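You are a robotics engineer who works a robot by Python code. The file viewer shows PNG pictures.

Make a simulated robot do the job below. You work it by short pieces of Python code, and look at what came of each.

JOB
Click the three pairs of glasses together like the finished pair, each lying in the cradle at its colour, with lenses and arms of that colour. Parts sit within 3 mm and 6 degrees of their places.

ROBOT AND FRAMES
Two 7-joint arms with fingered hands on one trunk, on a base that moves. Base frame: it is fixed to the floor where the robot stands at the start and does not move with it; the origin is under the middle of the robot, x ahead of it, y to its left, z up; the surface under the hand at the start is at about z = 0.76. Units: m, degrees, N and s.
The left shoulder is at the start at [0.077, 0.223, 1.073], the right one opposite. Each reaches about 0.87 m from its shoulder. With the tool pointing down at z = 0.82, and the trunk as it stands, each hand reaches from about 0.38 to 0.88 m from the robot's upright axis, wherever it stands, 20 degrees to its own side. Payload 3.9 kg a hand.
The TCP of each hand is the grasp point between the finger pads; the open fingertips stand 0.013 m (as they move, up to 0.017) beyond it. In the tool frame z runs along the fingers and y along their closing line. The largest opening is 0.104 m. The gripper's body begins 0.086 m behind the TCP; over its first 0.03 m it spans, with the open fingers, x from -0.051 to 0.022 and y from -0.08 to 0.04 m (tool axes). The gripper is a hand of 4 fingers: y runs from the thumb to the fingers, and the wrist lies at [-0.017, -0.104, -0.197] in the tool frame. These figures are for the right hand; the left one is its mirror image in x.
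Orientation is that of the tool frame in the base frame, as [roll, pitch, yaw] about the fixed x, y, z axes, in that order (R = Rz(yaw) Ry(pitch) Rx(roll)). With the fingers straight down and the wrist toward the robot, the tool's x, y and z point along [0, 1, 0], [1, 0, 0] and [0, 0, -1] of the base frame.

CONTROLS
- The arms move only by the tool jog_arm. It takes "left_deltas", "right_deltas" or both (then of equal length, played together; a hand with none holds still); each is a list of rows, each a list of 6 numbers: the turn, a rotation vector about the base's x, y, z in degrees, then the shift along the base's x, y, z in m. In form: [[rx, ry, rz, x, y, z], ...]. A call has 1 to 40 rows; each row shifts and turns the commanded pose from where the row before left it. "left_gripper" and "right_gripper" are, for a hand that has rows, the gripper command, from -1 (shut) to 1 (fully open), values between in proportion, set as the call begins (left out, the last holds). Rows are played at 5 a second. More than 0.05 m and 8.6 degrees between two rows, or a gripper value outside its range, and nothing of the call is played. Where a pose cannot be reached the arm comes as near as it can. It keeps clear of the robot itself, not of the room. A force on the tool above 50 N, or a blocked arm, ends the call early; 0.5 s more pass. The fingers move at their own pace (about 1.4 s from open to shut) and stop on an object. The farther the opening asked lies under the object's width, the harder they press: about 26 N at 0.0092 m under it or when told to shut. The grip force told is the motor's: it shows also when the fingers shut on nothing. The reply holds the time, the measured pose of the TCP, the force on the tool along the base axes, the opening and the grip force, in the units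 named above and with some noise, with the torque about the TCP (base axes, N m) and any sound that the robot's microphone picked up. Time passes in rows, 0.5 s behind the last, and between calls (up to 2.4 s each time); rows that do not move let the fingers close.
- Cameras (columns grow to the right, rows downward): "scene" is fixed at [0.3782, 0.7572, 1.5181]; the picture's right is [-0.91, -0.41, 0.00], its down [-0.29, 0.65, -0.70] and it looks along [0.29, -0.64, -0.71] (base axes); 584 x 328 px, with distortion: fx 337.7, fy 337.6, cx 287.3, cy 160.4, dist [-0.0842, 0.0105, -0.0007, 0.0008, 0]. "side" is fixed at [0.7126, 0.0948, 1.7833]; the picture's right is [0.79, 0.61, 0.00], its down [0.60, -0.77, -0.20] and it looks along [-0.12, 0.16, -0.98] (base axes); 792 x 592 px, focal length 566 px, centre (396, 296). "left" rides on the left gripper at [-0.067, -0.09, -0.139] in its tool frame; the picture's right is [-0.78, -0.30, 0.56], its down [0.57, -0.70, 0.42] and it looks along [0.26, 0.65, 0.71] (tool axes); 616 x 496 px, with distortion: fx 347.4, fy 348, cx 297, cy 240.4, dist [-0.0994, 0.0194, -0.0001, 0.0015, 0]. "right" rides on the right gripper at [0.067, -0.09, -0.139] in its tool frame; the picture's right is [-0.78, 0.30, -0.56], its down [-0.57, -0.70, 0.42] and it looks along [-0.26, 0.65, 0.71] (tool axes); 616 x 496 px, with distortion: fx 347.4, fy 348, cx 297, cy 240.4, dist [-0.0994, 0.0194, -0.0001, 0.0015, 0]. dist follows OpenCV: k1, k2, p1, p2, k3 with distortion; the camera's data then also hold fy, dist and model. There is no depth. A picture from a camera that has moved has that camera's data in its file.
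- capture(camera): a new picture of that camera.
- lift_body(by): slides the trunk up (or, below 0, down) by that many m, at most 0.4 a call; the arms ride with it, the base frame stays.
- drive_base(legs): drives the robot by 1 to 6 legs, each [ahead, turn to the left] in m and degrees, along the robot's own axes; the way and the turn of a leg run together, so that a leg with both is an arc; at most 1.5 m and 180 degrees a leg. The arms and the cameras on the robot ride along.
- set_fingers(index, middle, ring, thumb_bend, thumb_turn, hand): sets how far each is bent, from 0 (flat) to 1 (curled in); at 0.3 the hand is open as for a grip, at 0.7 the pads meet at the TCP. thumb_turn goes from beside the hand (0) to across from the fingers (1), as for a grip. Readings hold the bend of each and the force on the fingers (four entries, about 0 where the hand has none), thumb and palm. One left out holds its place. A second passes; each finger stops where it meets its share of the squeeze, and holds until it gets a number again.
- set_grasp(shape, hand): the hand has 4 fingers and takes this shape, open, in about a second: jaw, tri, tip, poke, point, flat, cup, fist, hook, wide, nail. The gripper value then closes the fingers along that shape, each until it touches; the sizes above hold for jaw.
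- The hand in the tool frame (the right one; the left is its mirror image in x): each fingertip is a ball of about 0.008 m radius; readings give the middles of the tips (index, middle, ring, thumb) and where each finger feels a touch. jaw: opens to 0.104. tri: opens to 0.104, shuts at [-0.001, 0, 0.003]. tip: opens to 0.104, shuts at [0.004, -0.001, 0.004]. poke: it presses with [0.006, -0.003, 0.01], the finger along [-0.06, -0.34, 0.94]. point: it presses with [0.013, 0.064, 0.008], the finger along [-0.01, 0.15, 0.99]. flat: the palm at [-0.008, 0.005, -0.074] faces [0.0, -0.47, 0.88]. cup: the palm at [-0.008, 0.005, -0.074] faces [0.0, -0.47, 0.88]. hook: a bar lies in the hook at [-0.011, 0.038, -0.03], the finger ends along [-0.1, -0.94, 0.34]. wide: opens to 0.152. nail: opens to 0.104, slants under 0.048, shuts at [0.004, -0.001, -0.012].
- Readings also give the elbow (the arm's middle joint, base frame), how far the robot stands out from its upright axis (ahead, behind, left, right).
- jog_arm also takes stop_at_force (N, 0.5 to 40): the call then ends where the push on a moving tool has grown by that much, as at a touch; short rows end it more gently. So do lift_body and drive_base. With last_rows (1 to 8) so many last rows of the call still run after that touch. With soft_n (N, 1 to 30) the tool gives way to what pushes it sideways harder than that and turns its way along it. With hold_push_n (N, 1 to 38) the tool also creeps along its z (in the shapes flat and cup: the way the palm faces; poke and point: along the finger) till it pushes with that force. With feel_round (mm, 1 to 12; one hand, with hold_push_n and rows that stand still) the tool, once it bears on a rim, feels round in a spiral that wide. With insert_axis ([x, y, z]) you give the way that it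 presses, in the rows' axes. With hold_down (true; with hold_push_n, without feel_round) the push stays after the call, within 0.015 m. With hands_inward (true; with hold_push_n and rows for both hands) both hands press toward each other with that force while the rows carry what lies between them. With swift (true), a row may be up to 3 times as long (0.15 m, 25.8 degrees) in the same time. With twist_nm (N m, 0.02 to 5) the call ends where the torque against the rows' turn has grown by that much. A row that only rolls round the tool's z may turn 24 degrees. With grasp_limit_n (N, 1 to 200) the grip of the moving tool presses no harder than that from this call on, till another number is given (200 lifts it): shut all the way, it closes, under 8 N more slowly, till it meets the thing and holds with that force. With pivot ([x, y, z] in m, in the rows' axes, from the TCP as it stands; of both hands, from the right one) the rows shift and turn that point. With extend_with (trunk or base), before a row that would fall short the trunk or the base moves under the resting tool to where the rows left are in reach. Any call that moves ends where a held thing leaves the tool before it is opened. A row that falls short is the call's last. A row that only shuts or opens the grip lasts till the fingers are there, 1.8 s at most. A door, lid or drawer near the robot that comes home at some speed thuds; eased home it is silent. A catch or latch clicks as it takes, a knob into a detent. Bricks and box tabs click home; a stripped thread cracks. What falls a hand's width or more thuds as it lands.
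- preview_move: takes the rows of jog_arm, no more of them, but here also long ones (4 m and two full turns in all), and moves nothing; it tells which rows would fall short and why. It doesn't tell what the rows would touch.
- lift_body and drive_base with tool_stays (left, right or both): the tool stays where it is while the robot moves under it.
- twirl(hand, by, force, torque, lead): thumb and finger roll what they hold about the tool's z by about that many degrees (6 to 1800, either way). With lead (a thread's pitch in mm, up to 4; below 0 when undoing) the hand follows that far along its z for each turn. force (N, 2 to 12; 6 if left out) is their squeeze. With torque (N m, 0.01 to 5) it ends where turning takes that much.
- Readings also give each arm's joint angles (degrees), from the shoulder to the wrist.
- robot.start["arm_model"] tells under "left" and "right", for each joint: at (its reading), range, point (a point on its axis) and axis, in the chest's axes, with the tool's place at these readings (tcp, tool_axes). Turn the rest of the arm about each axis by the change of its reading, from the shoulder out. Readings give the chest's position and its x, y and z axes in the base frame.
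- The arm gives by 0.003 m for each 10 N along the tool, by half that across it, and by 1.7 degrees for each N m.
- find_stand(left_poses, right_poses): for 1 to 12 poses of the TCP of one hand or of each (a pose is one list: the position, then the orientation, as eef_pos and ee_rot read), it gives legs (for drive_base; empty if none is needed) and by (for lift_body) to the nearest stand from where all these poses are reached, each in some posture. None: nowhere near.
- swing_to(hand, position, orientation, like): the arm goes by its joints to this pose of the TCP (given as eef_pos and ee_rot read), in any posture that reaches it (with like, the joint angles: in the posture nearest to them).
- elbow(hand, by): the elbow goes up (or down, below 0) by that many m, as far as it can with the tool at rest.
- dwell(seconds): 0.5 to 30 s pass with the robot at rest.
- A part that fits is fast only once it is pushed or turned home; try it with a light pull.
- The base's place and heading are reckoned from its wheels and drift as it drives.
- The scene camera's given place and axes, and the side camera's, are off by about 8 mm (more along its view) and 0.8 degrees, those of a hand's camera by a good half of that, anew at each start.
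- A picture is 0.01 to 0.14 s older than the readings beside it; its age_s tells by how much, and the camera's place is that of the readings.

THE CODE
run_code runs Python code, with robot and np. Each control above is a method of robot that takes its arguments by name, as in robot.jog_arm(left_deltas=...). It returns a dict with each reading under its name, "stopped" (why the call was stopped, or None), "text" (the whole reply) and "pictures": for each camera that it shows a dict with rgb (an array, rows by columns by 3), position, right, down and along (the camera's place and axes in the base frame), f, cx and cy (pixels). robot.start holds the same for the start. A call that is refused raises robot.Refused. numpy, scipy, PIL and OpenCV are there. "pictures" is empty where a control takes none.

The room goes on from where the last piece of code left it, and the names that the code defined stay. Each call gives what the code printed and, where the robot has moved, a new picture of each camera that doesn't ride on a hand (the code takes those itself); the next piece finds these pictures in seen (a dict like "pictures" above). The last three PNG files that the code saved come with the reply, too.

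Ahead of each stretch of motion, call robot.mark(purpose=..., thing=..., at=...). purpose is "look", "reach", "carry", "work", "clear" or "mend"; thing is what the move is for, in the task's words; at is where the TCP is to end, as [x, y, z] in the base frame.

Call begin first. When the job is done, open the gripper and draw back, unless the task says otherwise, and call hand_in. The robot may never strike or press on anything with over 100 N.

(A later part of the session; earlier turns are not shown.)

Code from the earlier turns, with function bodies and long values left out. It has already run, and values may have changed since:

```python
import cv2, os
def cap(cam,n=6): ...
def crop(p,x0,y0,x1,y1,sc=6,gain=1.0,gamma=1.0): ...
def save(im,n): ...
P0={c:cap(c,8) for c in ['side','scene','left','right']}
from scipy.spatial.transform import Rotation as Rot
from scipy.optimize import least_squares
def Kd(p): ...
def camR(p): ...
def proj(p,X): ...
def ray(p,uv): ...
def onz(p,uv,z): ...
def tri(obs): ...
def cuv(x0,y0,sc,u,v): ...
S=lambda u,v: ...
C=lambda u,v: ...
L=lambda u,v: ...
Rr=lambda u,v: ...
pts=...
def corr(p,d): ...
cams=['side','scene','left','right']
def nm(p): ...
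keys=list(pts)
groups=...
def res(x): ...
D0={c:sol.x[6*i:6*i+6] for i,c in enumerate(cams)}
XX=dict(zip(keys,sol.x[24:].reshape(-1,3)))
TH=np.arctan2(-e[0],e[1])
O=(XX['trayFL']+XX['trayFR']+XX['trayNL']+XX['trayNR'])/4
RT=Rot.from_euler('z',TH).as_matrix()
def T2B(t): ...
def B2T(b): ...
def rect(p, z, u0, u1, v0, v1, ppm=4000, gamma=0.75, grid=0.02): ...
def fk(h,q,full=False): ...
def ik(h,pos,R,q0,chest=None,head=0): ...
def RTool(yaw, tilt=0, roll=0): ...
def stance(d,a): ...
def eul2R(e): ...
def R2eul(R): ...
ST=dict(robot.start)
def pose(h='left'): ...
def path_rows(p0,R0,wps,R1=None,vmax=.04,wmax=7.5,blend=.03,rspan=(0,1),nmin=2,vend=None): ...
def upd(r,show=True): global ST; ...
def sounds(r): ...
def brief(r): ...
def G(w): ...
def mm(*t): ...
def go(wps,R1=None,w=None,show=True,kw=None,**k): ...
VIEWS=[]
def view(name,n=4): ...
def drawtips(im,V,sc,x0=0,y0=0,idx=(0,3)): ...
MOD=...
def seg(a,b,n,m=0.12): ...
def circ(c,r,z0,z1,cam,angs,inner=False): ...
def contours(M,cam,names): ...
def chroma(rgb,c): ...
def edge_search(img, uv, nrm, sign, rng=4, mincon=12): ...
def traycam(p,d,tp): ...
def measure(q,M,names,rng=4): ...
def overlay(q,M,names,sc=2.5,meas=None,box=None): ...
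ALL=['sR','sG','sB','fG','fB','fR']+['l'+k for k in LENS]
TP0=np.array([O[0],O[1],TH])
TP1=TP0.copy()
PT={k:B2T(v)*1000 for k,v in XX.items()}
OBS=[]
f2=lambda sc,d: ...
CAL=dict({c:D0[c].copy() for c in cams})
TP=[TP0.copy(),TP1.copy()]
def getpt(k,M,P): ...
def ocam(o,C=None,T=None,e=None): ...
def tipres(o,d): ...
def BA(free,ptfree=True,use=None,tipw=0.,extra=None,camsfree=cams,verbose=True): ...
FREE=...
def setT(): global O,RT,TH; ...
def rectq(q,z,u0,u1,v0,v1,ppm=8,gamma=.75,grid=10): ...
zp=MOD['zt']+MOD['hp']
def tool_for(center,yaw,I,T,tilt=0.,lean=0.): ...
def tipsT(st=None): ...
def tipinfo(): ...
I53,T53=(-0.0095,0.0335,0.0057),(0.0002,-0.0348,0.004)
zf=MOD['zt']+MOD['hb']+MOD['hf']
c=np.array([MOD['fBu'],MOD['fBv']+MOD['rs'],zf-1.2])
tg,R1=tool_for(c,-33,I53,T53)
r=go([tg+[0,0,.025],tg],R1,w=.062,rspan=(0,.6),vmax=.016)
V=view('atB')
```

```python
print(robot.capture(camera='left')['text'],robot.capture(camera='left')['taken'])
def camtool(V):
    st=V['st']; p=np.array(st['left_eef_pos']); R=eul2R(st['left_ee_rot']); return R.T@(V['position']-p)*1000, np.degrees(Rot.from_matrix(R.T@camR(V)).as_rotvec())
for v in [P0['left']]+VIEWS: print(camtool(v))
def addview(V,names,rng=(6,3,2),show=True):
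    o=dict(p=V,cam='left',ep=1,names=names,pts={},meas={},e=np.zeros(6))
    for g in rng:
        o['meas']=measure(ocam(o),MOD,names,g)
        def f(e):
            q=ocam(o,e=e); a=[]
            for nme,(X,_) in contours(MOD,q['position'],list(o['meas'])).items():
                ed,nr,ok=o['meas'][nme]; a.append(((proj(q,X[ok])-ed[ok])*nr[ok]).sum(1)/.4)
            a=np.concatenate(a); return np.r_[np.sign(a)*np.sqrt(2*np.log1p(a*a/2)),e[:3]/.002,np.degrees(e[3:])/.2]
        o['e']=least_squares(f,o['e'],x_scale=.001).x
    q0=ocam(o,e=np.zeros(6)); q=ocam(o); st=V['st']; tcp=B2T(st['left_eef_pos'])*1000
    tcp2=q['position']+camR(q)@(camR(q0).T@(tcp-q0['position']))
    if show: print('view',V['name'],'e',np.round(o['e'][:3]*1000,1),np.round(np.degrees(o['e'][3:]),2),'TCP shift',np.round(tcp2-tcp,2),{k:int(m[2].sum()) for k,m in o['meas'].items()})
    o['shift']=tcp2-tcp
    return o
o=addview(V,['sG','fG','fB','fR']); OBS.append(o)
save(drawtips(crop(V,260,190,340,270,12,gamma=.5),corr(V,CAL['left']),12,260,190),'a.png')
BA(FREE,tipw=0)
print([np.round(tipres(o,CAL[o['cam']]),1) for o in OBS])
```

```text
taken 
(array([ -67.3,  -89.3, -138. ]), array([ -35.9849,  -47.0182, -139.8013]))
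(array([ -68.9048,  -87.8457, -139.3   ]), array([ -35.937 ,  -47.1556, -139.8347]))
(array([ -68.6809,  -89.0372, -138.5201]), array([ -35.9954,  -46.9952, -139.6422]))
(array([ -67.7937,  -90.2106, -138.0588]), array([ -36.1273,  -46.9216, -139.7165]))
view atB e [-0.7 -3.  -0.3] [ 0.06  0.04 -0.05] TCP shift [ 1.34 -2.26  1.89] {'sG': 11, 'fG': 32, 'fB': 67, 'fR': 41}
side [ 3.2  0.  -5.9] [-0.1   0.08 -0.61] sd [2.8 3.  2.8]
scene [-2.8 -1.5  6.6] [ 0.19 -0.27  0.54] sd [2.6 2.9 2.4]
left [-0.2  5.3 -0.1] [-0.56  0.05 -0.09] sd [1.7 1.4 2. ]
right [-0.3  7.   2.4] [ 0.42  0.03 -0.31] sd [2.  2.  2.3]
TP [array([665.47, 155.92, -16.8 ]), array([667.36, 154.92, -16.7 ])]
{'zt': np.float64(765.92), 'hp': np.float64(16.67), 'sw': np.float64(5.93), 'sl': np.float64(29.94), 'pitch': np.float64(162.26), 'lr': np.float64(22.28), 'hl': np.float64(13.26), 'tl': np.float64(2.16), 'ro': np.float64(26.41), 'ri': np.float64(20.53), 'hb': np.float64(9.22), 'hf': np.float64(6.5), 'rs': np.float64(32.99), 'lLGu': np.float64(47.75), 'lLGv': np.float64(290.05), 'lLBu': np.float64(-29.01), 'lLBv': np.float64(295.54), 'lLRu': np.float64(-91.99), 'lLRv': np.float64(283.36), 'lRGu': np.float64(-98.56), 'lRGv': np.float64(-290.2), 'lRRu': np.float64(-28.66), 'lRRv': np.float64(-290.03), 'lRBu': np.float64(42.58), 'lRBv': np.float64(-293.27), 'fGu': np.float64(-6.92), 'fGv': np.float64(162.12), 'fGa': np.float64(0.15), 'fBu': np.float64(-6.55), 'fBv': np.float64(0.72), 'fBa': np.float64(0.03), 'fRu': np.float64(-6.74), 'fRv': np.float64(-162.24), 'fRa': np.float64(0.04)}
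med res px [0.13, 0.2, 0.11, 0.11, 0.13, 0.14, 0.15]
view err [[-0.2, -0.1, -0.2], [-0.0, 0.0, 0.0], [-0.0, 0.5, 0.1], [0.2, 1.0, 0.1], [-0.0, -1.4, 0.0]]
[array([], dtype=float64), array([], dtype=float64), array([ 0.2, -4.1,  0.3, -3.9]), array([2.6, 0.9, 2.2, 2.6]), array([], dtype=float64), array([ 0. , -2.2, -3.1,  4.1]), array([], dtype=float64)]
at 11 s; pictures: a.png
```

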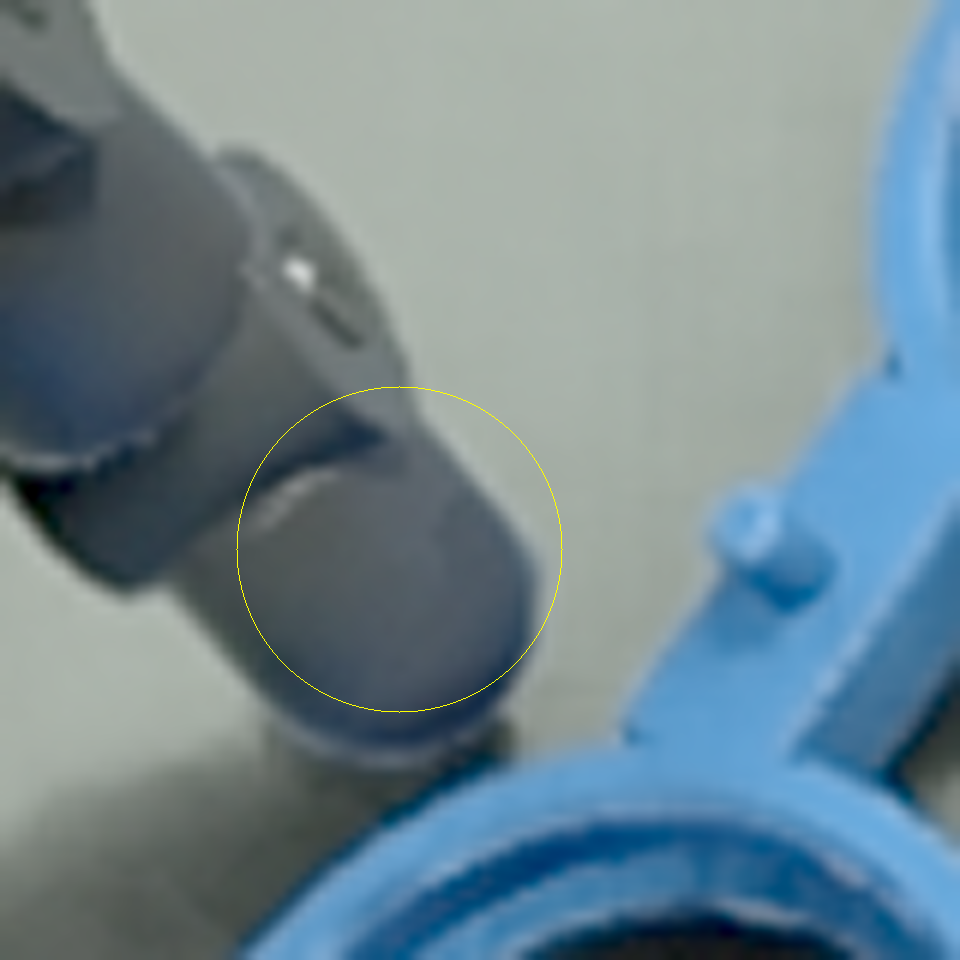

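```python
MT=np.array([-.067,-.09,-.139]); MR=Rot.from_rotvec(np.radians([-36.01,-47.02,-139.75])).as_matrix()
def fixpose(V):
    st=V['st']; p=np.array(st['left_eef_pos']); R=eul2R(st['left_ee_rot']); Rc=R@MR
    V['position']=p+R@MT; V['right'],V['down'],V['along']=Rc.T.copy(); return V
for v in [P0['left']]+VIEWS: fixpose(v)
def view(name,n=4):
    p=cap('left',n); p['name']=name; p['st']={k:v for k,v in ST.items() if k!='pictures'}; fixpose(p); VIEWS.append(p); return p
OBS[6]['tips']={0:cuv(260,190,12,382,612)}
OBS[3].pop('tips')
BA(FREE,tipw=0)
print([np.round(tipres(o,CAL[o['cam']]),1) for o in OBS])
BA(FREE,tipw=1.2)
print([np.round(tipres(o,CAL[o['cam']]),1) for o in OBS])
setT(); tipinfo()
o=addview(V,['sG','fG','fB','fR'])
```

```text
side [-0.1  2.1 -7.2] [-0.07  0.1  -0.45] sd [2.7 3.  2.8]
scene [-2.3 -5.8  8.6] [ 0.19 -0.14  0.64] sd [2.6 2.9 2.4]
left [ 1.1  1.4 -2.3] [-0.53  0.14  0.01] sd [1.7 1.4 2. ]
right [2.5 8.2 0.2] [ 0.33  0.09 -0.2 ] sd [2.  2.  2.3]
TP [array([664.33, 152.2 , -16.96]), array([665.39, 153.  , -16.82])]
{'zt': np.float64(769.44), 'hp': np.float64(16.82), 'sw': np.float64(5.92), 'sl': np.float64(29.86), 'pitch': np.float64(161.87), 'lr': np.float64(22.21), 'hl': np.float64(13.37), 'tl': np.float64(2.16), 'ro': np.float64(26.33), 'ri': np.float64(20.47), 'hb': np.float64(9.27), 'hf': np.float64(6.47), 'rs': np.float64(32.9), 'lLGu': np.float64(47.23), 'lLGv': np.float64(289.32), 'lLBu': np.float64(-29.28), 'lLBv': np.float64(294.83), 'lLRu': np.float64(-92.08), 'lLRv': np.float64(282.7), 'lRGu': np.float64(-98.61), 'lRGv': np.float64(-289.41), 'lRRu': np.float64(-28.92), 'lRRv': np.float64(-289.23), 'lRBu': np.float64(42.13), 'lRBv': np.float64(-292.45), 'fGu': np.float64(-7.28), 'fGv': np.float64(161.71), 'fGa': np.float64(0.12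), 'fBu': np.float64(-6.9), 'fBv': np.float64(0.74), 'fBa': np.float64(0.05), 'fRu': np.float64(-7.05), 'fRv': np.float64(-161.78), 'fRa': np.float64(0.05)}
med res px [0.14, 0.21, 0.11, 0.1, 0.13, 0.15, 0.14]
view err [[-0.0, 0.0, 0.0], [0.0, 0.0, 0.0], [-0.1, -0.1, -0.0], [0.2, 0.4, 0.4], [-0.1, -0.3, -0.4]]
[array([], dtype=float64), array([], dtype=float64), array([-1.3,  2.6, -0.6,  2.3]), array([], dtype=float64), array([], dtype=float64), array([-0.3,  2. , -4. ,  6.9]), array([-0.4,  0.1])]
side [-2.3  0.7 -9. ] [-0.06  0.17 -0.23] sd [2.6 2.9 1.4]
scene [-2.8 -5.5  6. ] [ 0.2  -0.    0.81] sd [2.2 2.2 1.3]
left [ 0.2  3.3 -3.8] [-0.38  0.19  0.18] sd [0.3 0.5 0.8]
right [ 1.8  9.5 -2.7] [ 0.19  0.16 -0.04] sd [1.4 1.5 1.2]
TP [array([662.19, 152.38, -17.19]), array([664.74, 154.83, -17.04])]
{'zt': np.float64(770.1), 'hp': np.float64(16.64), 'sw': np.float64(5.93), 'sl': np.float64(29.92), 'pitch': np.float64(162.11), 'lr': np.float64(22.24), 'hl': np.float64(13.33), 'tl': np.float64(2.21), 'ro': np.float64(26.37), 'ri': np.float64(20.51), 'hb': np.float64(9.18), 'hf': np.float64(6.49), 'rs': np.float64(32.95), 'lLGu': np.float64(47.54), 'lLGv': np.float64(289.79), 'lLBu': np.float64(-29.11), 'lLBv': np.float64(295.32), 'lLRu': np.float64(-92.03), 'lLRv': np.float64(283.13), 'lRGu': np.float64(-98.57), 'lRGv': np.float64(-289.8), 'lRRu': np.float64(-28.79), 'lRRv': np.float64(-289.62), 'lRBu': np.float64(42.34), 'lRBv': np.float64(-292.84), 'fGu': np.float64(-7.08), 'fGv': np.float64(161.95), 'fGa': np.float64(0.11), 'fBu': np.float64(-6.71), 'fBv': np.float64(0.75), 'fBa': np.float64(0.04), 'fRu': np.float64(-6.9), 'fRv': np.float64(-162.0), 'fRa': np.float64(0.04)}
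med res px [0.14, 0.22, 0.11, 0.11, 0.13, 0.14, 0.14]
view err [[-0.1, -0.0, 0.0], [0.0, 0.0, -0.0], [-0.5, -0.1, 0.2], [0.6, 0.2, 0.3], [-0.0, -0.4, -0.3]]
[array([], dtype=float64), array([], dtype=float64), array([-0. ,  0.6,  0.8,  0.4]), array([], dtype=float64), array([], dtype=float64), array([ 1. , -0.2, -2.1,  2.3]), array([ 0.9, -2.3])]
  tips I [ 24.3  11.5 787.1] T [-41.2  54.3 786.5] mid [ -8.4  32.9 786.8] yaw -33.1 dist 78.3 tool [-0.0107, 0.038, 0.0041] [-0.0001, -0.0396, 0.0027] ff [0.1, 0.0, 0.0, 0.0, 0.0, 0.0]
view atB e [-0.1 -0.5 -0.3] [-0.05  0.01  0.02] TCP shift [-0.04 -0.22  0.45] {'sG': 11, 'fG': 32, 'fB': 67, 'fR': 42}
at 11 s; pictures: none, as the robot has not moved
```

```python
def dT(du,dv,dz): return RT@np.array([du,dv,dz],float)/1000
def rel(ds,w=None,show=True,**kw):
    a=dict(left_deltas=[[0,0,0]+dT(*d).tolist() for d in ds],**kw)
    if w is not None: a['left_gripper']=G(w)
    return upd(robot.jog_arm(**a),show)
r=rel([(1.4,.6,-1.8)]); tipinfo()
r=rel([(0,0,0)],w=0,grasp_limit_n=14); tipinfo(); print(r['text'])
Va=view('gripB')
robot.mark(purpose='carry',thing='blue frame',at=mm(-88.85,-129,796).tolist())
r=rel([(0,0,4),(0,0,9),(0,0,10),(0,0,5)]); tipinfo()
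V=view('liftB')
save(np.hstack([drawtips(crop(v,230,100,480,420,3.3,gamma=.7),corr(v,CAL['left']),3.3,230,100) for v in (Va,V)]),'a.png')
```

```text
t 11.2 stop None | tray [ -4.6  37.4 788.3] rot [178.5, 0.4, 47.5] F [-0.1, -0.2, -0.1] w 0.061 grip 0.1 ["left joints allow a turn about the tool's z of: [180.0, -230.0]"]
  tips I [ 25.2  11.3 785.3] T [-40.3  54.2 784.6] mid [ -7.6  32.8 784.9] yaw -33.2 dist 78.3 tool [-0.0107, 0.038, 0.0041] [-0.0001, -0.0396, 0.0027] ff [0.1, 0.1, 0.0, 0.0, 0.1, 0.0]
t 12.7 stop None | tray [ -3.3  36.8 793.3] rot [178.4, 0.3, 47.6] F [-0.9, -0.7, 8.7] w 0.0363 grip 11.7 ["left joints allow a turn about the tool's z of: [180.0, -230.0]"]
  tips I [ 12.7  19.1 790.2] T [-25.7  47.5 791.4] mid [ -6.5  33.3 790.8] yaw -36.5 dist 47.8 tool [-0.0092, 0.0219, 0.0038] [0.0, -0.0249, 0.0012] ff [9.5, 0.0, 0.1, 0.1, 14.2, 0.1]
time: 12.7
left_eef_pos: [0.6724, 0.191, 0.7933]
left_ee_rot: [178.4, 0.3, 47.6]
left_wrist_force: [-0.9, -0.7, 8.7]
left_mean force: [0.03, 0.05, 2.14]
left_ft_torque: [0.01, 0.05, 0.07]
left_gripper_width: 0.0363
left_grip_force: 11.7
left_shape: tip
left_bend: [0.6, 0.97, 0.99, 0.55, 1.0]
left_finger forces: [9.5, 0.0, 0.1, 0.1, 14.2, 0.1]
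left_fingertips: [[-0.0092, 0.0219, 0.0038], [0.0112, -0.0032, -0.0526], [0.0295, -0.0059, -0.0594], [0.0, -0.0249, 0.0012]]
left_touch: [[-0.0071, 0.023, 0.0114], -, -, [0.003, -0.027, 0.0112]]
left_joint angles: [0.0, 46.1, 8.2, 115.5, 58.1, -75.2, -10.4]
left_elbow: [0.2812, 0.3751, 0.8778]
right_eef_pos: [0.3791, -0.3222, 0.9331]
right_ee_rot: [179.8, 0.2, 147.4]
right_wrist_force: [-0.2, 0.4, -0.6]
right_mean force: [-0.24, 0.17, 0.2]
right_ft_torque: [0.04, -0.01, -0.01]
right_gripper_width: 0.1037
right_grip_force: 0.0
right_shape: jaw
right_bend: [0.3, 0.3, 0.3, 0.3, 0.98]
right_finger forces: [0.0, 0.0, 0.1, 0.0, 0.0, 0.0]
right_fingertips: [[0.0122, 0.0592, 0.003], [-0.0114, 0.0593, 0.0039], [-0.0344, 0.0595, -0.0003], [-0.0001, -0.0597, 0.0008]]
right_joint angles: [1.1, 97.9, 12.1, 137.8, 122.7, -59.5, -30.1]
right_elbow: [-0.0011, -0.5234, 1.1226]
left joints allow a turn about the tool's z of: [180.0, -230.0]
trunk travel left (down, up): [-0.527, 0.413]
robot x, y, heading: [0.0603, -0.0065, -17.7]
stands out: [0.576, 0.243, 0.508, 0.582]
chest position: [0.0559, -0.0088, 1.0764]
chest axes: [[0.9538, -0.3006, 0.0008], [0.3006, 0.9538, 0.0007], [-0.001, -0.0005, 1.0]]
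t 14.0 stop None | tray [ -3.8  37.  816.2] rot [178.6, 0.5, 47.5] F [0.6, 1.0, 0.0] w 0.0313 grip 14.0 ["left joints allow a turn about the tool's z of: [180.0, -160.0]"]
  tips I [ 11.   19.9 812.9] T [-24.7  49.  813.3] mid [ -6.9  34.5 813.1] yaw -39.2 dist 46.0 tool [-0.009, 0.0206, 0.0039] [0.0019, -0.0241, 0.0023] ff [9.2, 0.1, 0.0, 0.1, 10.0, 0.1]
at 14 s; pictures: scene, side, a.png
```

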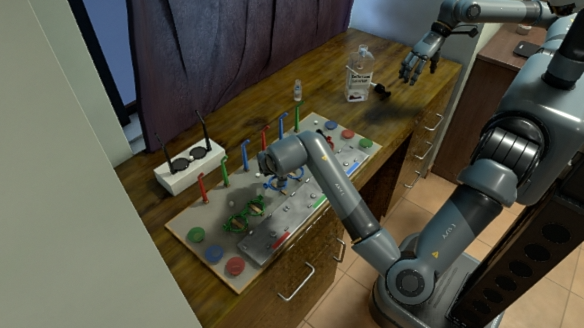

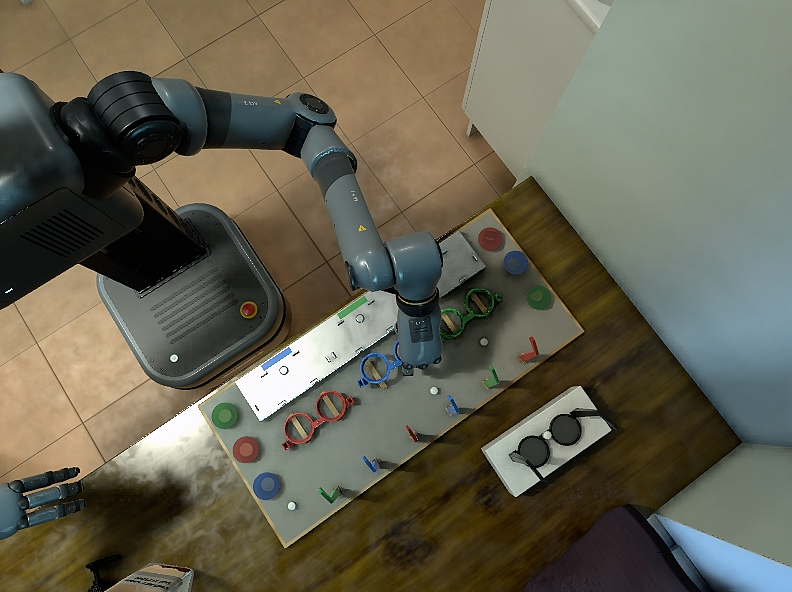

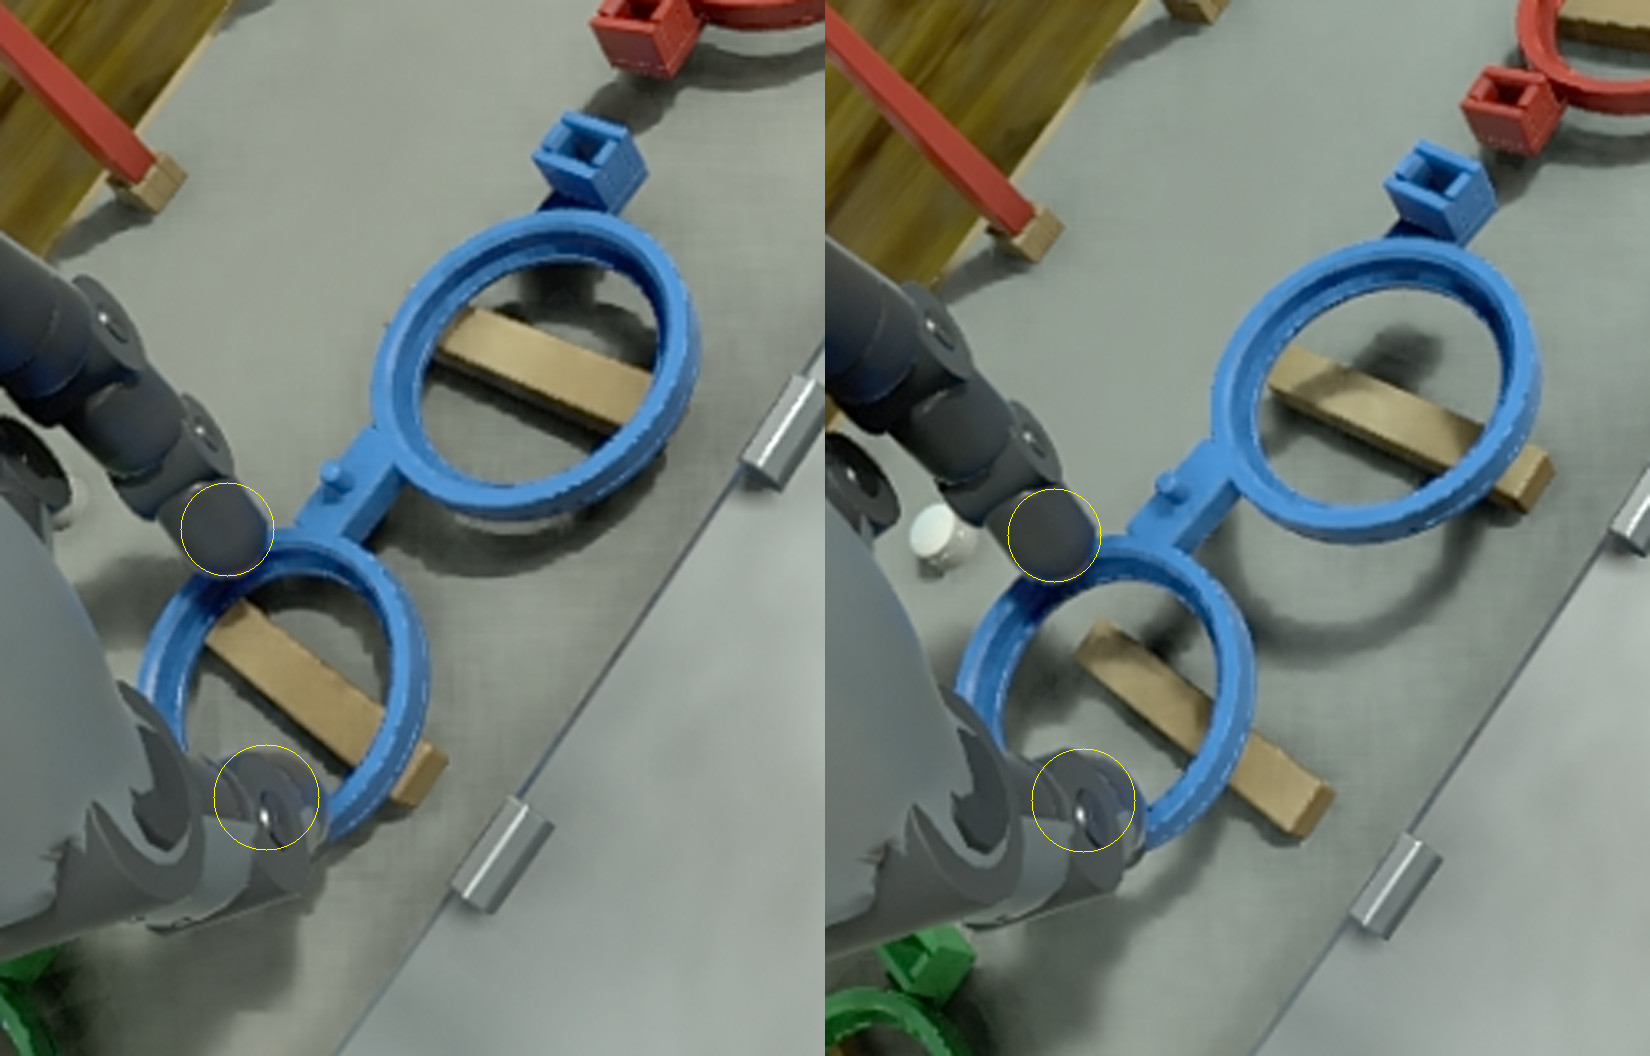

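```python
def fcont(x,cam):
    # x: u,v,z(bottom),yaw,pitch,roll (deg) of a frame; returns contour points, tangents, signs
    R=Rot.from_euler('ZYX',x[3:6],degrees=True).as_matrix(); c=np.array(x[:3]); lc=R.T@(cam-c); L_=[];sg=[]
    for s in (1,-1):
        a=np.array([-55,-45,-35,-25,-15,0,15,25,35,45,55,95,105,115,125,135,145,155,165,180,195,205,215,225,235,245,255]); 
        L_.append(circ([0,s*MOD['rs']],MOD['ro'],0,MOD['hf'],lc,a)); sg+=[1]*len(a)
        a=np.arange(5,360,12); L_.append(circ([0,s*MOD['rs']],MOD['ri'],0,2.,lc,a,True)); sg+=[-1]*len(a)
    X=np.vstack([l[0] for l in L_]); Tn=np.vstack([l[1] for l in L_]); N=np.c_[Tn[:,1],-Tn[:,0],0*Tn[:,0]]
    return X@R.T+c,Tn@R.T,N@R.T,np.array(sg)
def fit_contour(q,fun,x0,img,sd,rngs=(10,6,3,2,2),mincon=14,mask=None):
    x=np.array(x0,float); x0=x.copy(); sd=np.array(sd,float)
    for g in rngs:
        X,Tn,N,sg=fun(x,q['position']); uv=proj(q,X); t=proj(q,X+.1*Tn)-uv; t/=np.linalg.norm(t,axis=1,keepdims=True); nr=np.c_[t[:,1],-t[:,0]]
        nr*=np.sign((nr*(proj(q,X+.1*N)-uv)).sum(1))[:,None]
        e,ok=edge_search(img,uv,nr,sg,g,mincon)
        if mask is not None: ok&=mask(e)
        sc=max(.4,g/5)
        def f(x):
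            a=((proj(q,fun(x,q['position'])[0][ok])-e[ok])*nr[ok]).sum(1)/sc
            return np.r_[np.sign(a)*np.sqrt(2*np.log1p(a*a/2)),(x-x0)/sd]
        s=least_squares(f,x); x=s.x
    cov=np.linalg.inv(s.jac.T@s.jac)
    return x,np.sqrt(np.diag(cov)),e[ok],float(np.median(np.abs(s.fun[:-len(x)]))*sc)
def show_fit(q,fun,x,e,box,sc=3.3):
    im=crop(q,*box,sc,gamma=.75)
    for uv,c in ((proj(q,fun(x,q['position'])[0]),(255,255,0)),(e,(255,0,255))):
        for a in uv:
            a=(a-box[:2]+.5)*sc
            if np.abs(a).max()<5000: cv2.circle(im,(int(a[0]),int(a[1])),1,c,-1)
    return im
ims=[]
for v,x0 in ((Va,[-9,1,779,-2,0,0]),(V,[-11,2,800,-4,0,0])):
    o=addview(v,['sG','fG','fR']); q=ocam(o); OBS.append(o)
    x,sd,e,m=fit_contour(q,fcont,x0,chroma(q['rgb'],'B'),[5,5,5,8,8,8]); print(np.round(x,2),np.round(sd,2),len(e),m)
    ims.append(show_fit(q,fcont,x,e,(230,100,480,420)))
save(np.hstack(ims),'a.png')
```

```text
view gripB e [-0.2 -0.1 -1. ] [-0.06  0.02 -0.06] TCP shift [-0.7   0.22  0.75] {'sG': 9, 'fG': 28, 'fR': 43}
[-11.43   2.74 780.31  -5.21  -0.58  -2.29] [0.16 0.06 0.22 0.14 0.22 0.19] 92 0.17377748722298336
view liftB e [-0.7 -0.   0.5] [-0.02 -0.13 -0.02] TCP shift [0.97 0.68 0.3 ] {'sG': 13, 'fG': 34, 'fR': 61}
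[-11.37   4.61 800.21  -7.2   -2.18   0.93] [0.15 0.06 0.21 0.13 0.22 0.19] 95 0.1841579456539547
at 14 s; pictures: a.png
```

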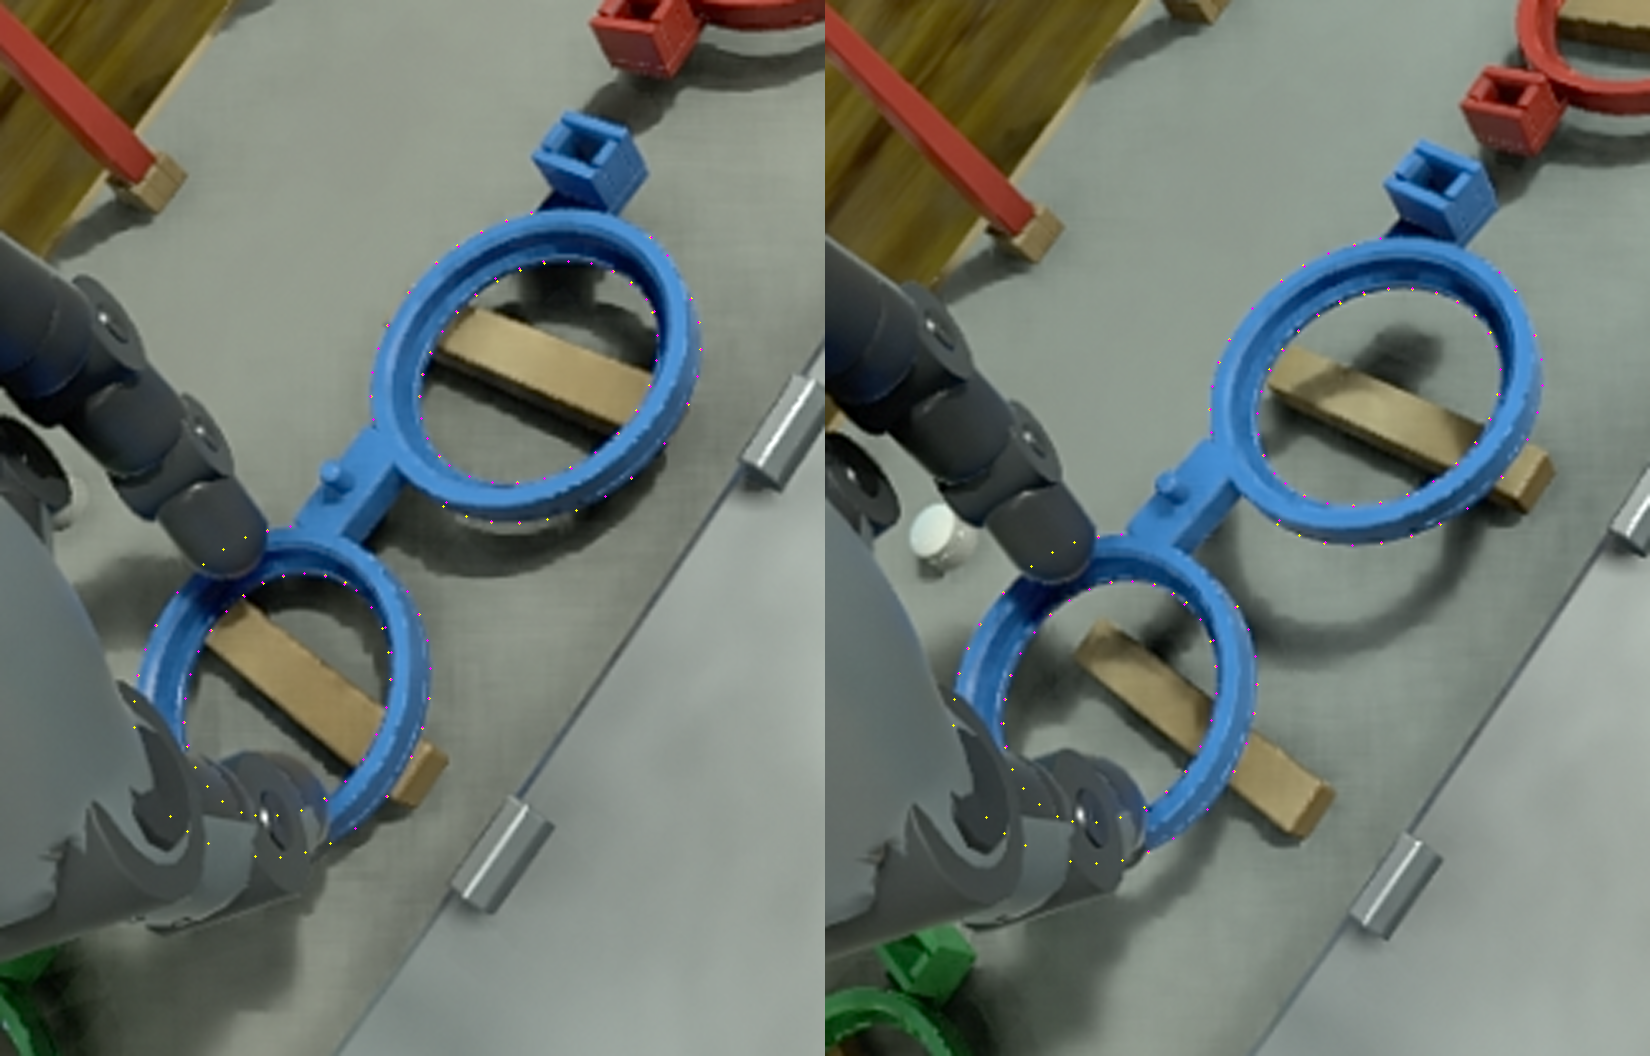

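```python
def H(R,t): M=np.eye(4); M[:3,:3]=R; M[:3,3]=t; return M
def Hx(x): return H(Rot.from_euler('ZYX',x[3:6],degrees=True).as_matrix(),x[:3])
def xH(M): return np.r_[M[:3,3],Rot.from_matrix(M[:3,:3]).as_euler('ZYX',degrees=True)]
def Htool(st=None):
    st=st or ST; return H(RT.T@eul2R(st['left_ee_rot']),B2T(st['left_eef_pos'])*1000)
def Hcam(q): return H(camR(q),q['position'])
def Htc():
    d=CAL['left']; return H(MR@Rot.from_rotvec(d[3:]).as_matrix(),(MT+MR@d[:3])*1000)
def Htool_vis(q): return Hcam(q)@np.linalg.inv(Htc())
def H2pose(M): return mm(*M[:3,3]),RT@M[:3,:3]
Hin=np.linalg.inv(Htool_vis(q))@Hx(x)
zp=MOD['zt']+MOD['hp']; CU=-88.85
tg,R1=H2pose(Hx([CU,-MOD['pitch'],zp+12,0,0,0])@np.linalg.inv(Hin))
p,R=pose(); print(B2T(tg)*1000,R2eul(R1))
rows=path_rows(p,R,[p+dT(-8,-12,14),tg+dT(0,0,16),tg],R1,vmax=.03,rspan=(.05,.85))
print(robot.preview_move(left_deltas=rows)['text'])
robot.mark(purpose='carry',thing='blue frame',at=(tg-[0,0,.012]).tolist())
r=upd(robot.jog_arm(left_deltas=rows)); tipinfo(); print(ST['left_joint angles'])
V=view('overCB'); o=addview(V,['sB','fR','lRG','lRR','lRB']); q=ocam(o); OBS.append(o)
x,sd,e,m=fit_contour(q,fcont,xH(Htool_vis(q)@Hin),chroma(q['rgb'],'B'),[5,5,5,8,8,8]); print(np.round(x,2),np.round(sd,2),len(e),m)
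save(show_fit(q,fcont,x,e,(150,0,616,496),3),'a.png')
```

```text
[ -83.9463 -128.0057  814.2959] [-179.6775    1.9775   54.8055]
every row is in reach
left fingertips at the last pose, as now bent (base frame): [[0.559, 0.038, 0.81], [0.553, 0.069, 0.871], [0.561, 0.086, 0.877], [0.528, 0.074, 0.812]]
t 16.5 stop None | tray [ -85.1 -128.   813.7] rot [-179.6, 1.9, 55.0] F [1.4, -0.5, 0.0] w 0.0312 grip 14.0 ["left joints allow a turn about the tool's z of: [230.0, -50.0]"]
  tips I [ -68.3 -143.   810. ] T [-107.4 -118.8  811.5] mid [ -87.9 -130.9  810.7] yaw -31.7 dist 46.0 tool [-0.009, 0.0206, 0.0039] [0.0019, -0.0241, 0.0023] ff [9.1, 0.0, 0.0, 0.0, 9.5, 0.0]
[-4.1, 42.3, -11.0, 142.8, 33.2, -83.9, 23.9]
view overCB e [ 0.4  0.8 -0.2] [-0.18 -0.33  0.05] TCP shift [-0.5   1.46  0.01] {'sB': 24, 'fR': 45, 'lRG': 24, 'lRR': 24, 'lRB': 24}
[ -90.13 -160.32  796.98    0.04   -1.12    1.34] [0.15 0.05 0.22 0.13 0.24 0.2 ] 94 0.21477813725631034
at 16 s; pictures: scene, side, a.png
```

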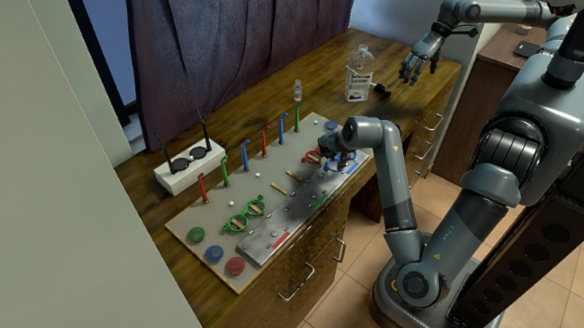

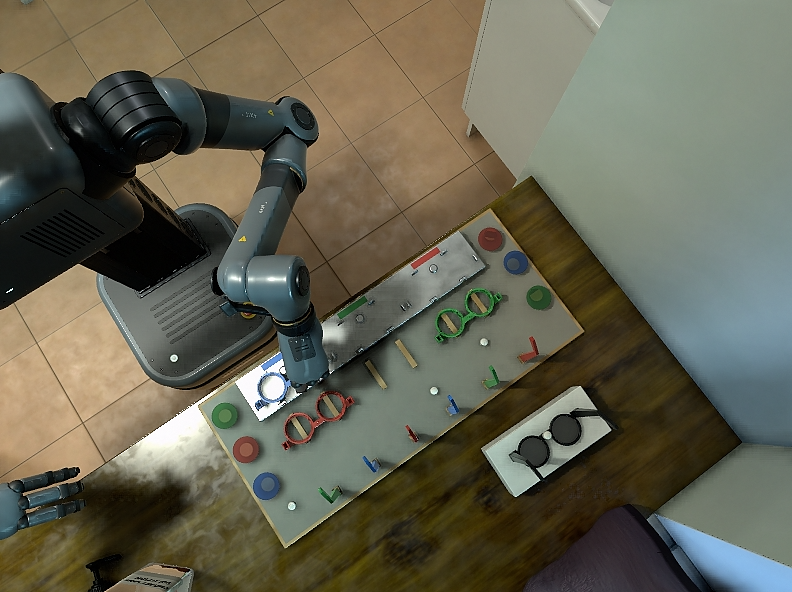

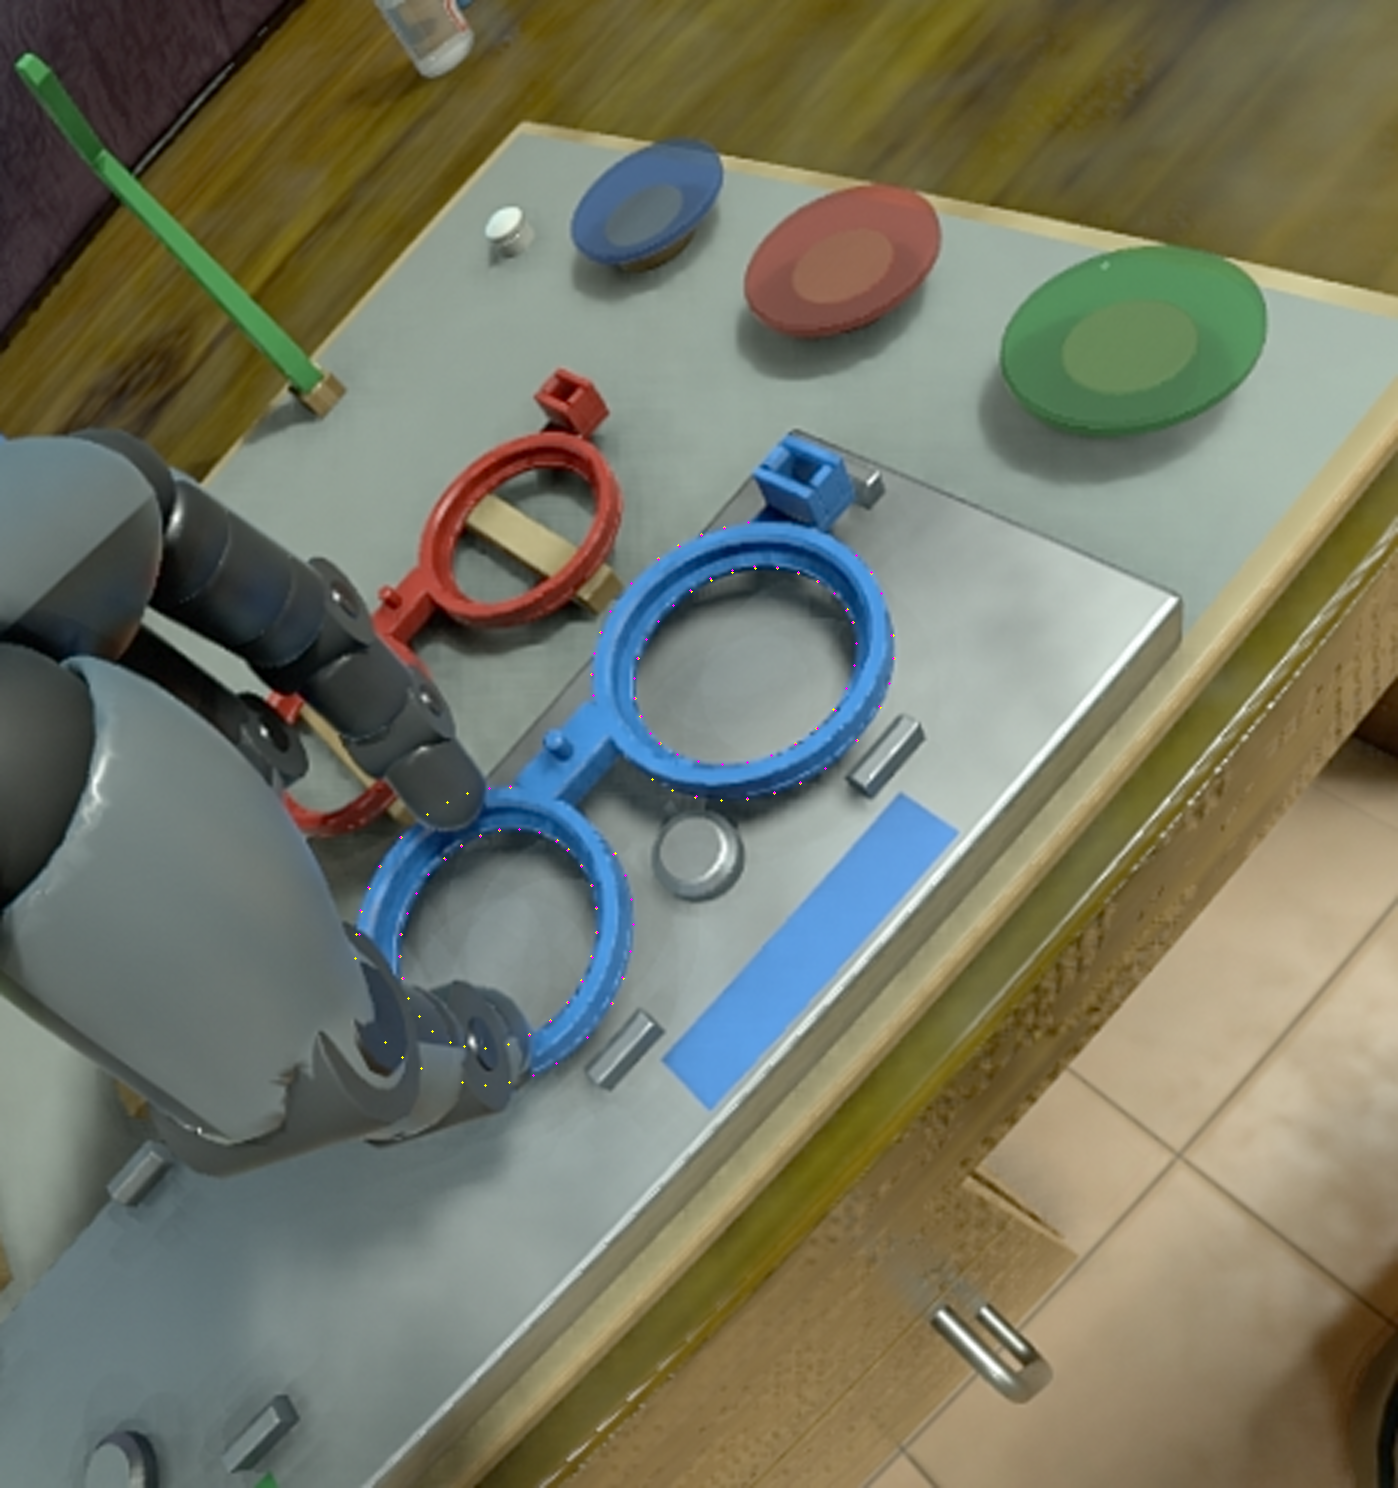

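```python
du,dv=CU-x[0],-MOD['pitch']-x[1]
r=rel([(du*.7,dv*.7,-2),(du*.3,dv*.3,-3),(0,0,-3),(0,0,-2),(0,0,-1.5),(0,0,-1)],stop_at_force=3); tipinfo()
V=view('inCB'); o=addview(V,['sB','fR','lRG','lRR','lRB']); q=ocam(o); OBS.append(o)
x,sd,e,m=fit_contour(q,fcont,[CU,-162,zp,0,0,0],chroma(q['rgb'],'B'),[5,5,5,8,8,8]); print(np.round(x,2),np.round(sd,2),len(e),m,zp)
save(show_fit(q,fcont,x,e,(220,100,520,420),4),'a.png')
```

```text
t 17.8 stop None | tray [ -83.6 -128.3  802.5] rot [-179.6, 1.9, 55.0] F [-0.5, 0.3, 0.1] w 0.0312 grip 14.2 ["left joints allow a turn about the tool's z of: [230.0, -60.0]"]
  tips I [ -66.9 -143.3  798.8] T [-106.  -119.1  800.3] mid [ -86.4 -131.2  799.5] yaw -31.7 dist 46.0 tool [-0.009, 0.0206, 0.0039] [0.0019, -0.0241, 0.0023] ff [9.9, 0.0, 0.0, 0.0, 10.0, 0.0]
view inCB e [ 0.8 -0.3 -0.2] [-0.11 -0.28  0.03] TCP shift [-0.16  0.08  0.22] {'sB': 24, 'fR': 41, 'lRG': 24, 'lRR': 24, 'lRB': 24}
[ -88.41 -162.18  786.92   -0.07   -0.71   -0.26] [0.15 0.05 0.21 0.14 0.24 0.21] 91 0.20596522293925468 786.7330304747652
at 18 s; pictures: scene, side, a.png
```

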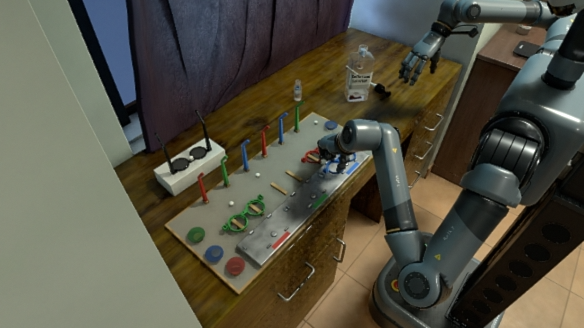

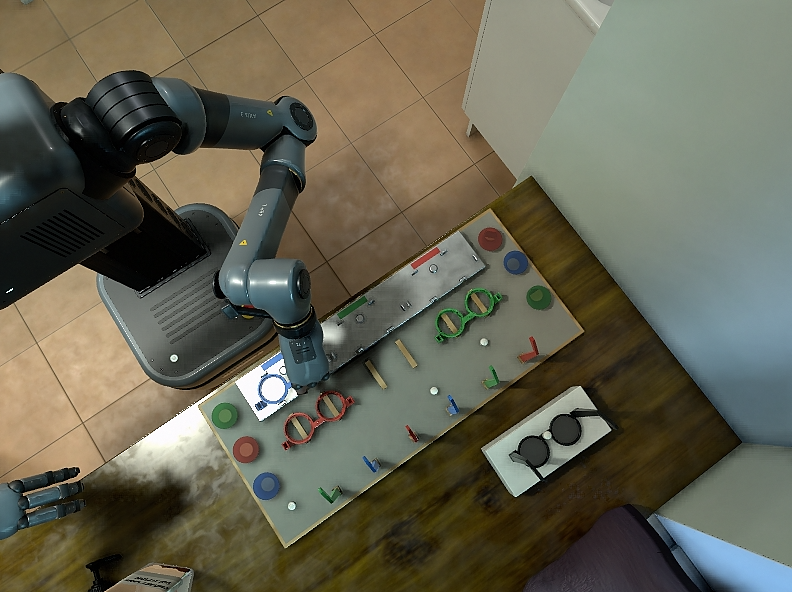

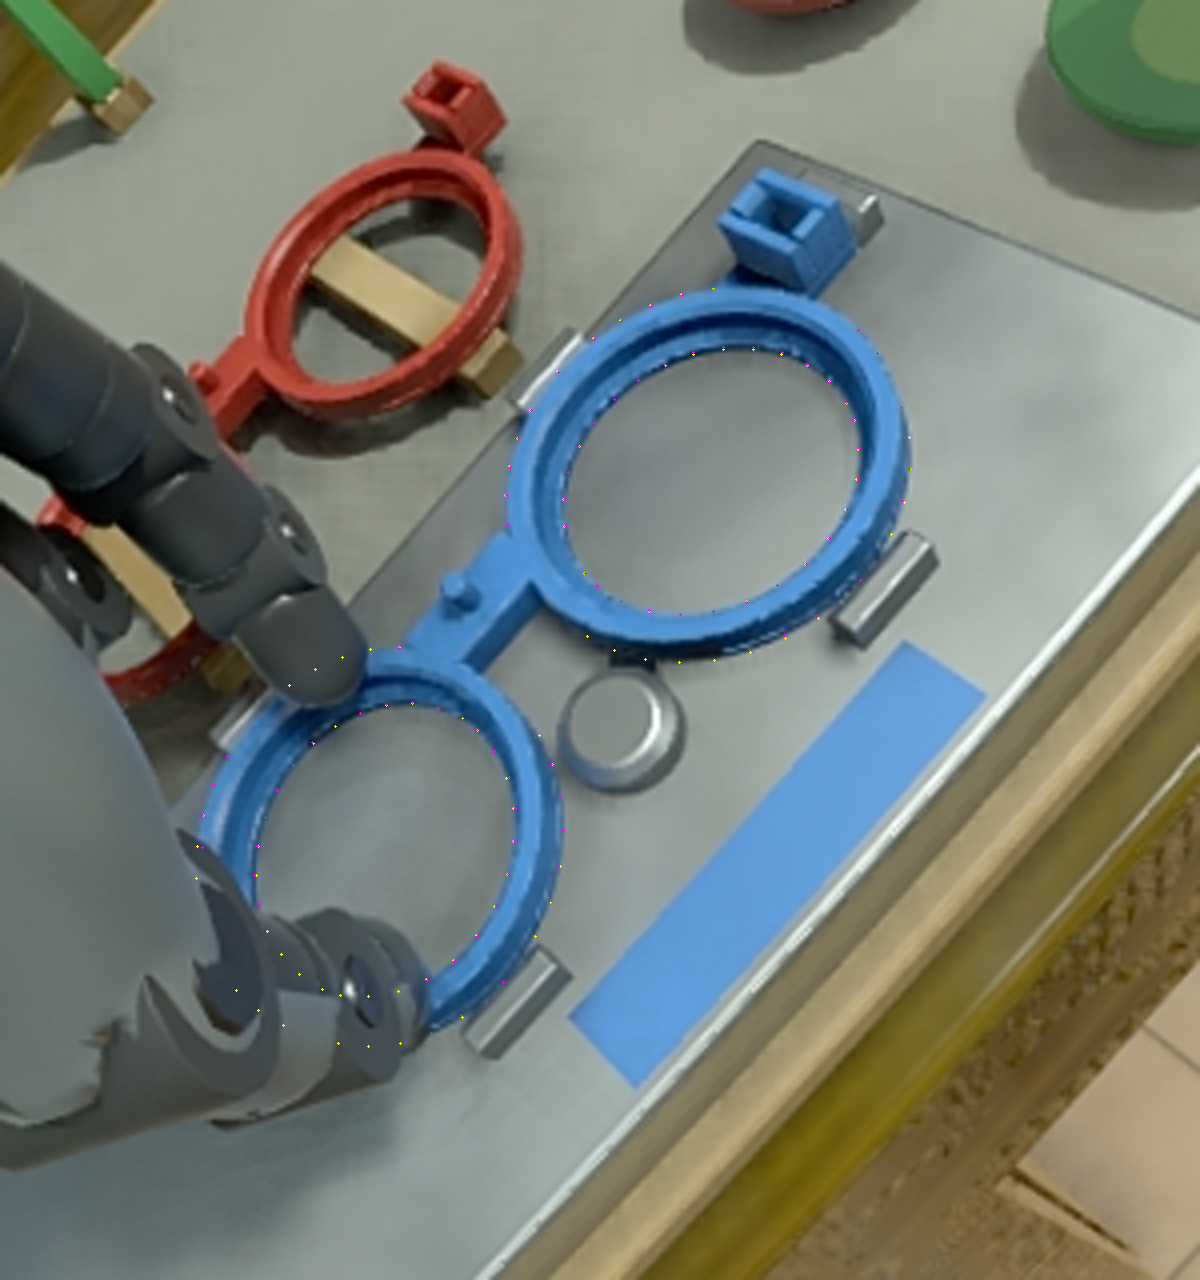

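```python
Hin=np.linalg.inv(Htool_vis(q))@Hx(x)
ringtool=(Hin@np.array([0,MOD['rs'],MOD['hf'],1]))[:3]; print('ring top centre in tool',ringtool,xH(np.linalg.inv(Hin)))
CMDERR=[]
def relgo(wps,R1=None,w=None,lead=0,show=True,kw=None,**k):
    p,R=pose(); rows=[[0]*6]*lead+path_rows(p,R,wps,R1,**k); a=dict(left_deltas=rows)
    if w is not None: a['left_gripper']=G(w)
    if kw: a.update(kw)
    r=upd(robot.jog_arm(**a),show); e=(np.array(r['left_eef_pos'])-wps[-1])@RT*1000; CMDERR.append(e)
    if show: print('  miss',np.round(e,1),'rows',len(rows),'joints',r['left_joint angles'])
    return r
I31,T31=(-0.009,0.0206,0.0039),(0.001,-0.0245,0.0023)
zf=MOD['zt']+MOD['hb']+MOD['hf']
def ring_grasp(cu,cv,ztop,yaw,h):
    _,R1=tool_for((0,0,0),yaw,I31,T31); return mm(cu,cv,ztop+h)-R1@ringtool/1000,R1
tg,R1=ring_grasp(MOD['fRu'],MOD['fRv']+MOD['rs'],zf,-33,12)
p,R=pose()
robot.mark(purpose='reach',thing='red frame',at=(tg-[0,0,.012]).tolist())
r=relgo([p+dT(0,0,24),tg+dT(0,0,12),tg],R1,w=.046,lead=2,vmax=.025,blend=.015,rspan=(.2,.9)); tipinfo()
V=view('overR'); MOD['cBu'],MOD['cBv'],MOD['cBa']=CU,-MOD['pitch'],0.
o=addview(V,['sB','fR','lRG','lRR','lRB']); q=ocam(o); OBS.append(o)
x,sd,e,m=fit_contour(q,fcont,[CU,-162,zp,0,0,0],chroma(q['rgb'],'B'),[5,5,5,8,8,8]); print(np.round(x,2),np.round(sd,2),len(e),m,zp)
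print('ring target vs tool', (Htool_vis(q)@np.r_[ringtool,1])[:3]-[MOD['fRu'],MOD['fRv']+MOD['rs'],zf])
save(drawtips(show_fit(q,fcont,x,e,(150,0,616,496),3),corr(V,CAL['left']),3,150,0),'a.png')
```

```text
ring top centre in tool [-2.1189 -4.0762  9.5476] [   4.7815   33.9291   15.8944   72.2862    1.6186 -178.9075]
t 20.5 stop None | tray [  -3.4 -128.8  807.7] rot [178.3, 0.2, 52.6] F [-0.2, -0.7, -0.2] w 0.0464 grip 0.1 ["left joints allow a turn about the tool's z of: [210.0, -70.0]"]
  miss [-0.7 -0.5  0.3] rows 8 joints [8.8, 41.3, -15.3, 127.8, 34.9, -78.9, 19.5]
  tips I [  21.3 -148.5  804.4] T [ -33.5 -118.   804.3] mid [  -6.1 -133.3  804.3] yaw -29.1 dist 62.7 tool [-0.0099, 0.0299, 0.0042] [-0.0004, -0.0321, 0.0025] ff [0.1, 0.0, 0.1, 0.0, 0.0, 0.0]
view overR e [ 1.2 -0.9 -0.3] [-0.22 -0.23  0.09] TCP shift [-0.43 -0.48  0.14] {'sB': 8, 'fR': 60, 'lRR': 24, 'lRB': 24}
[ -88.24 -163.15  787.61    1.24   -0.72    0.15] [0.03 0.03 0.1  0.05 0.35 0.14] 97 0.2102122826841415 786.7330304747652
ring target vs tool [-1.1866 -0.8559 12.4074]
at 21 s; pictures: scene, side, a.png
```

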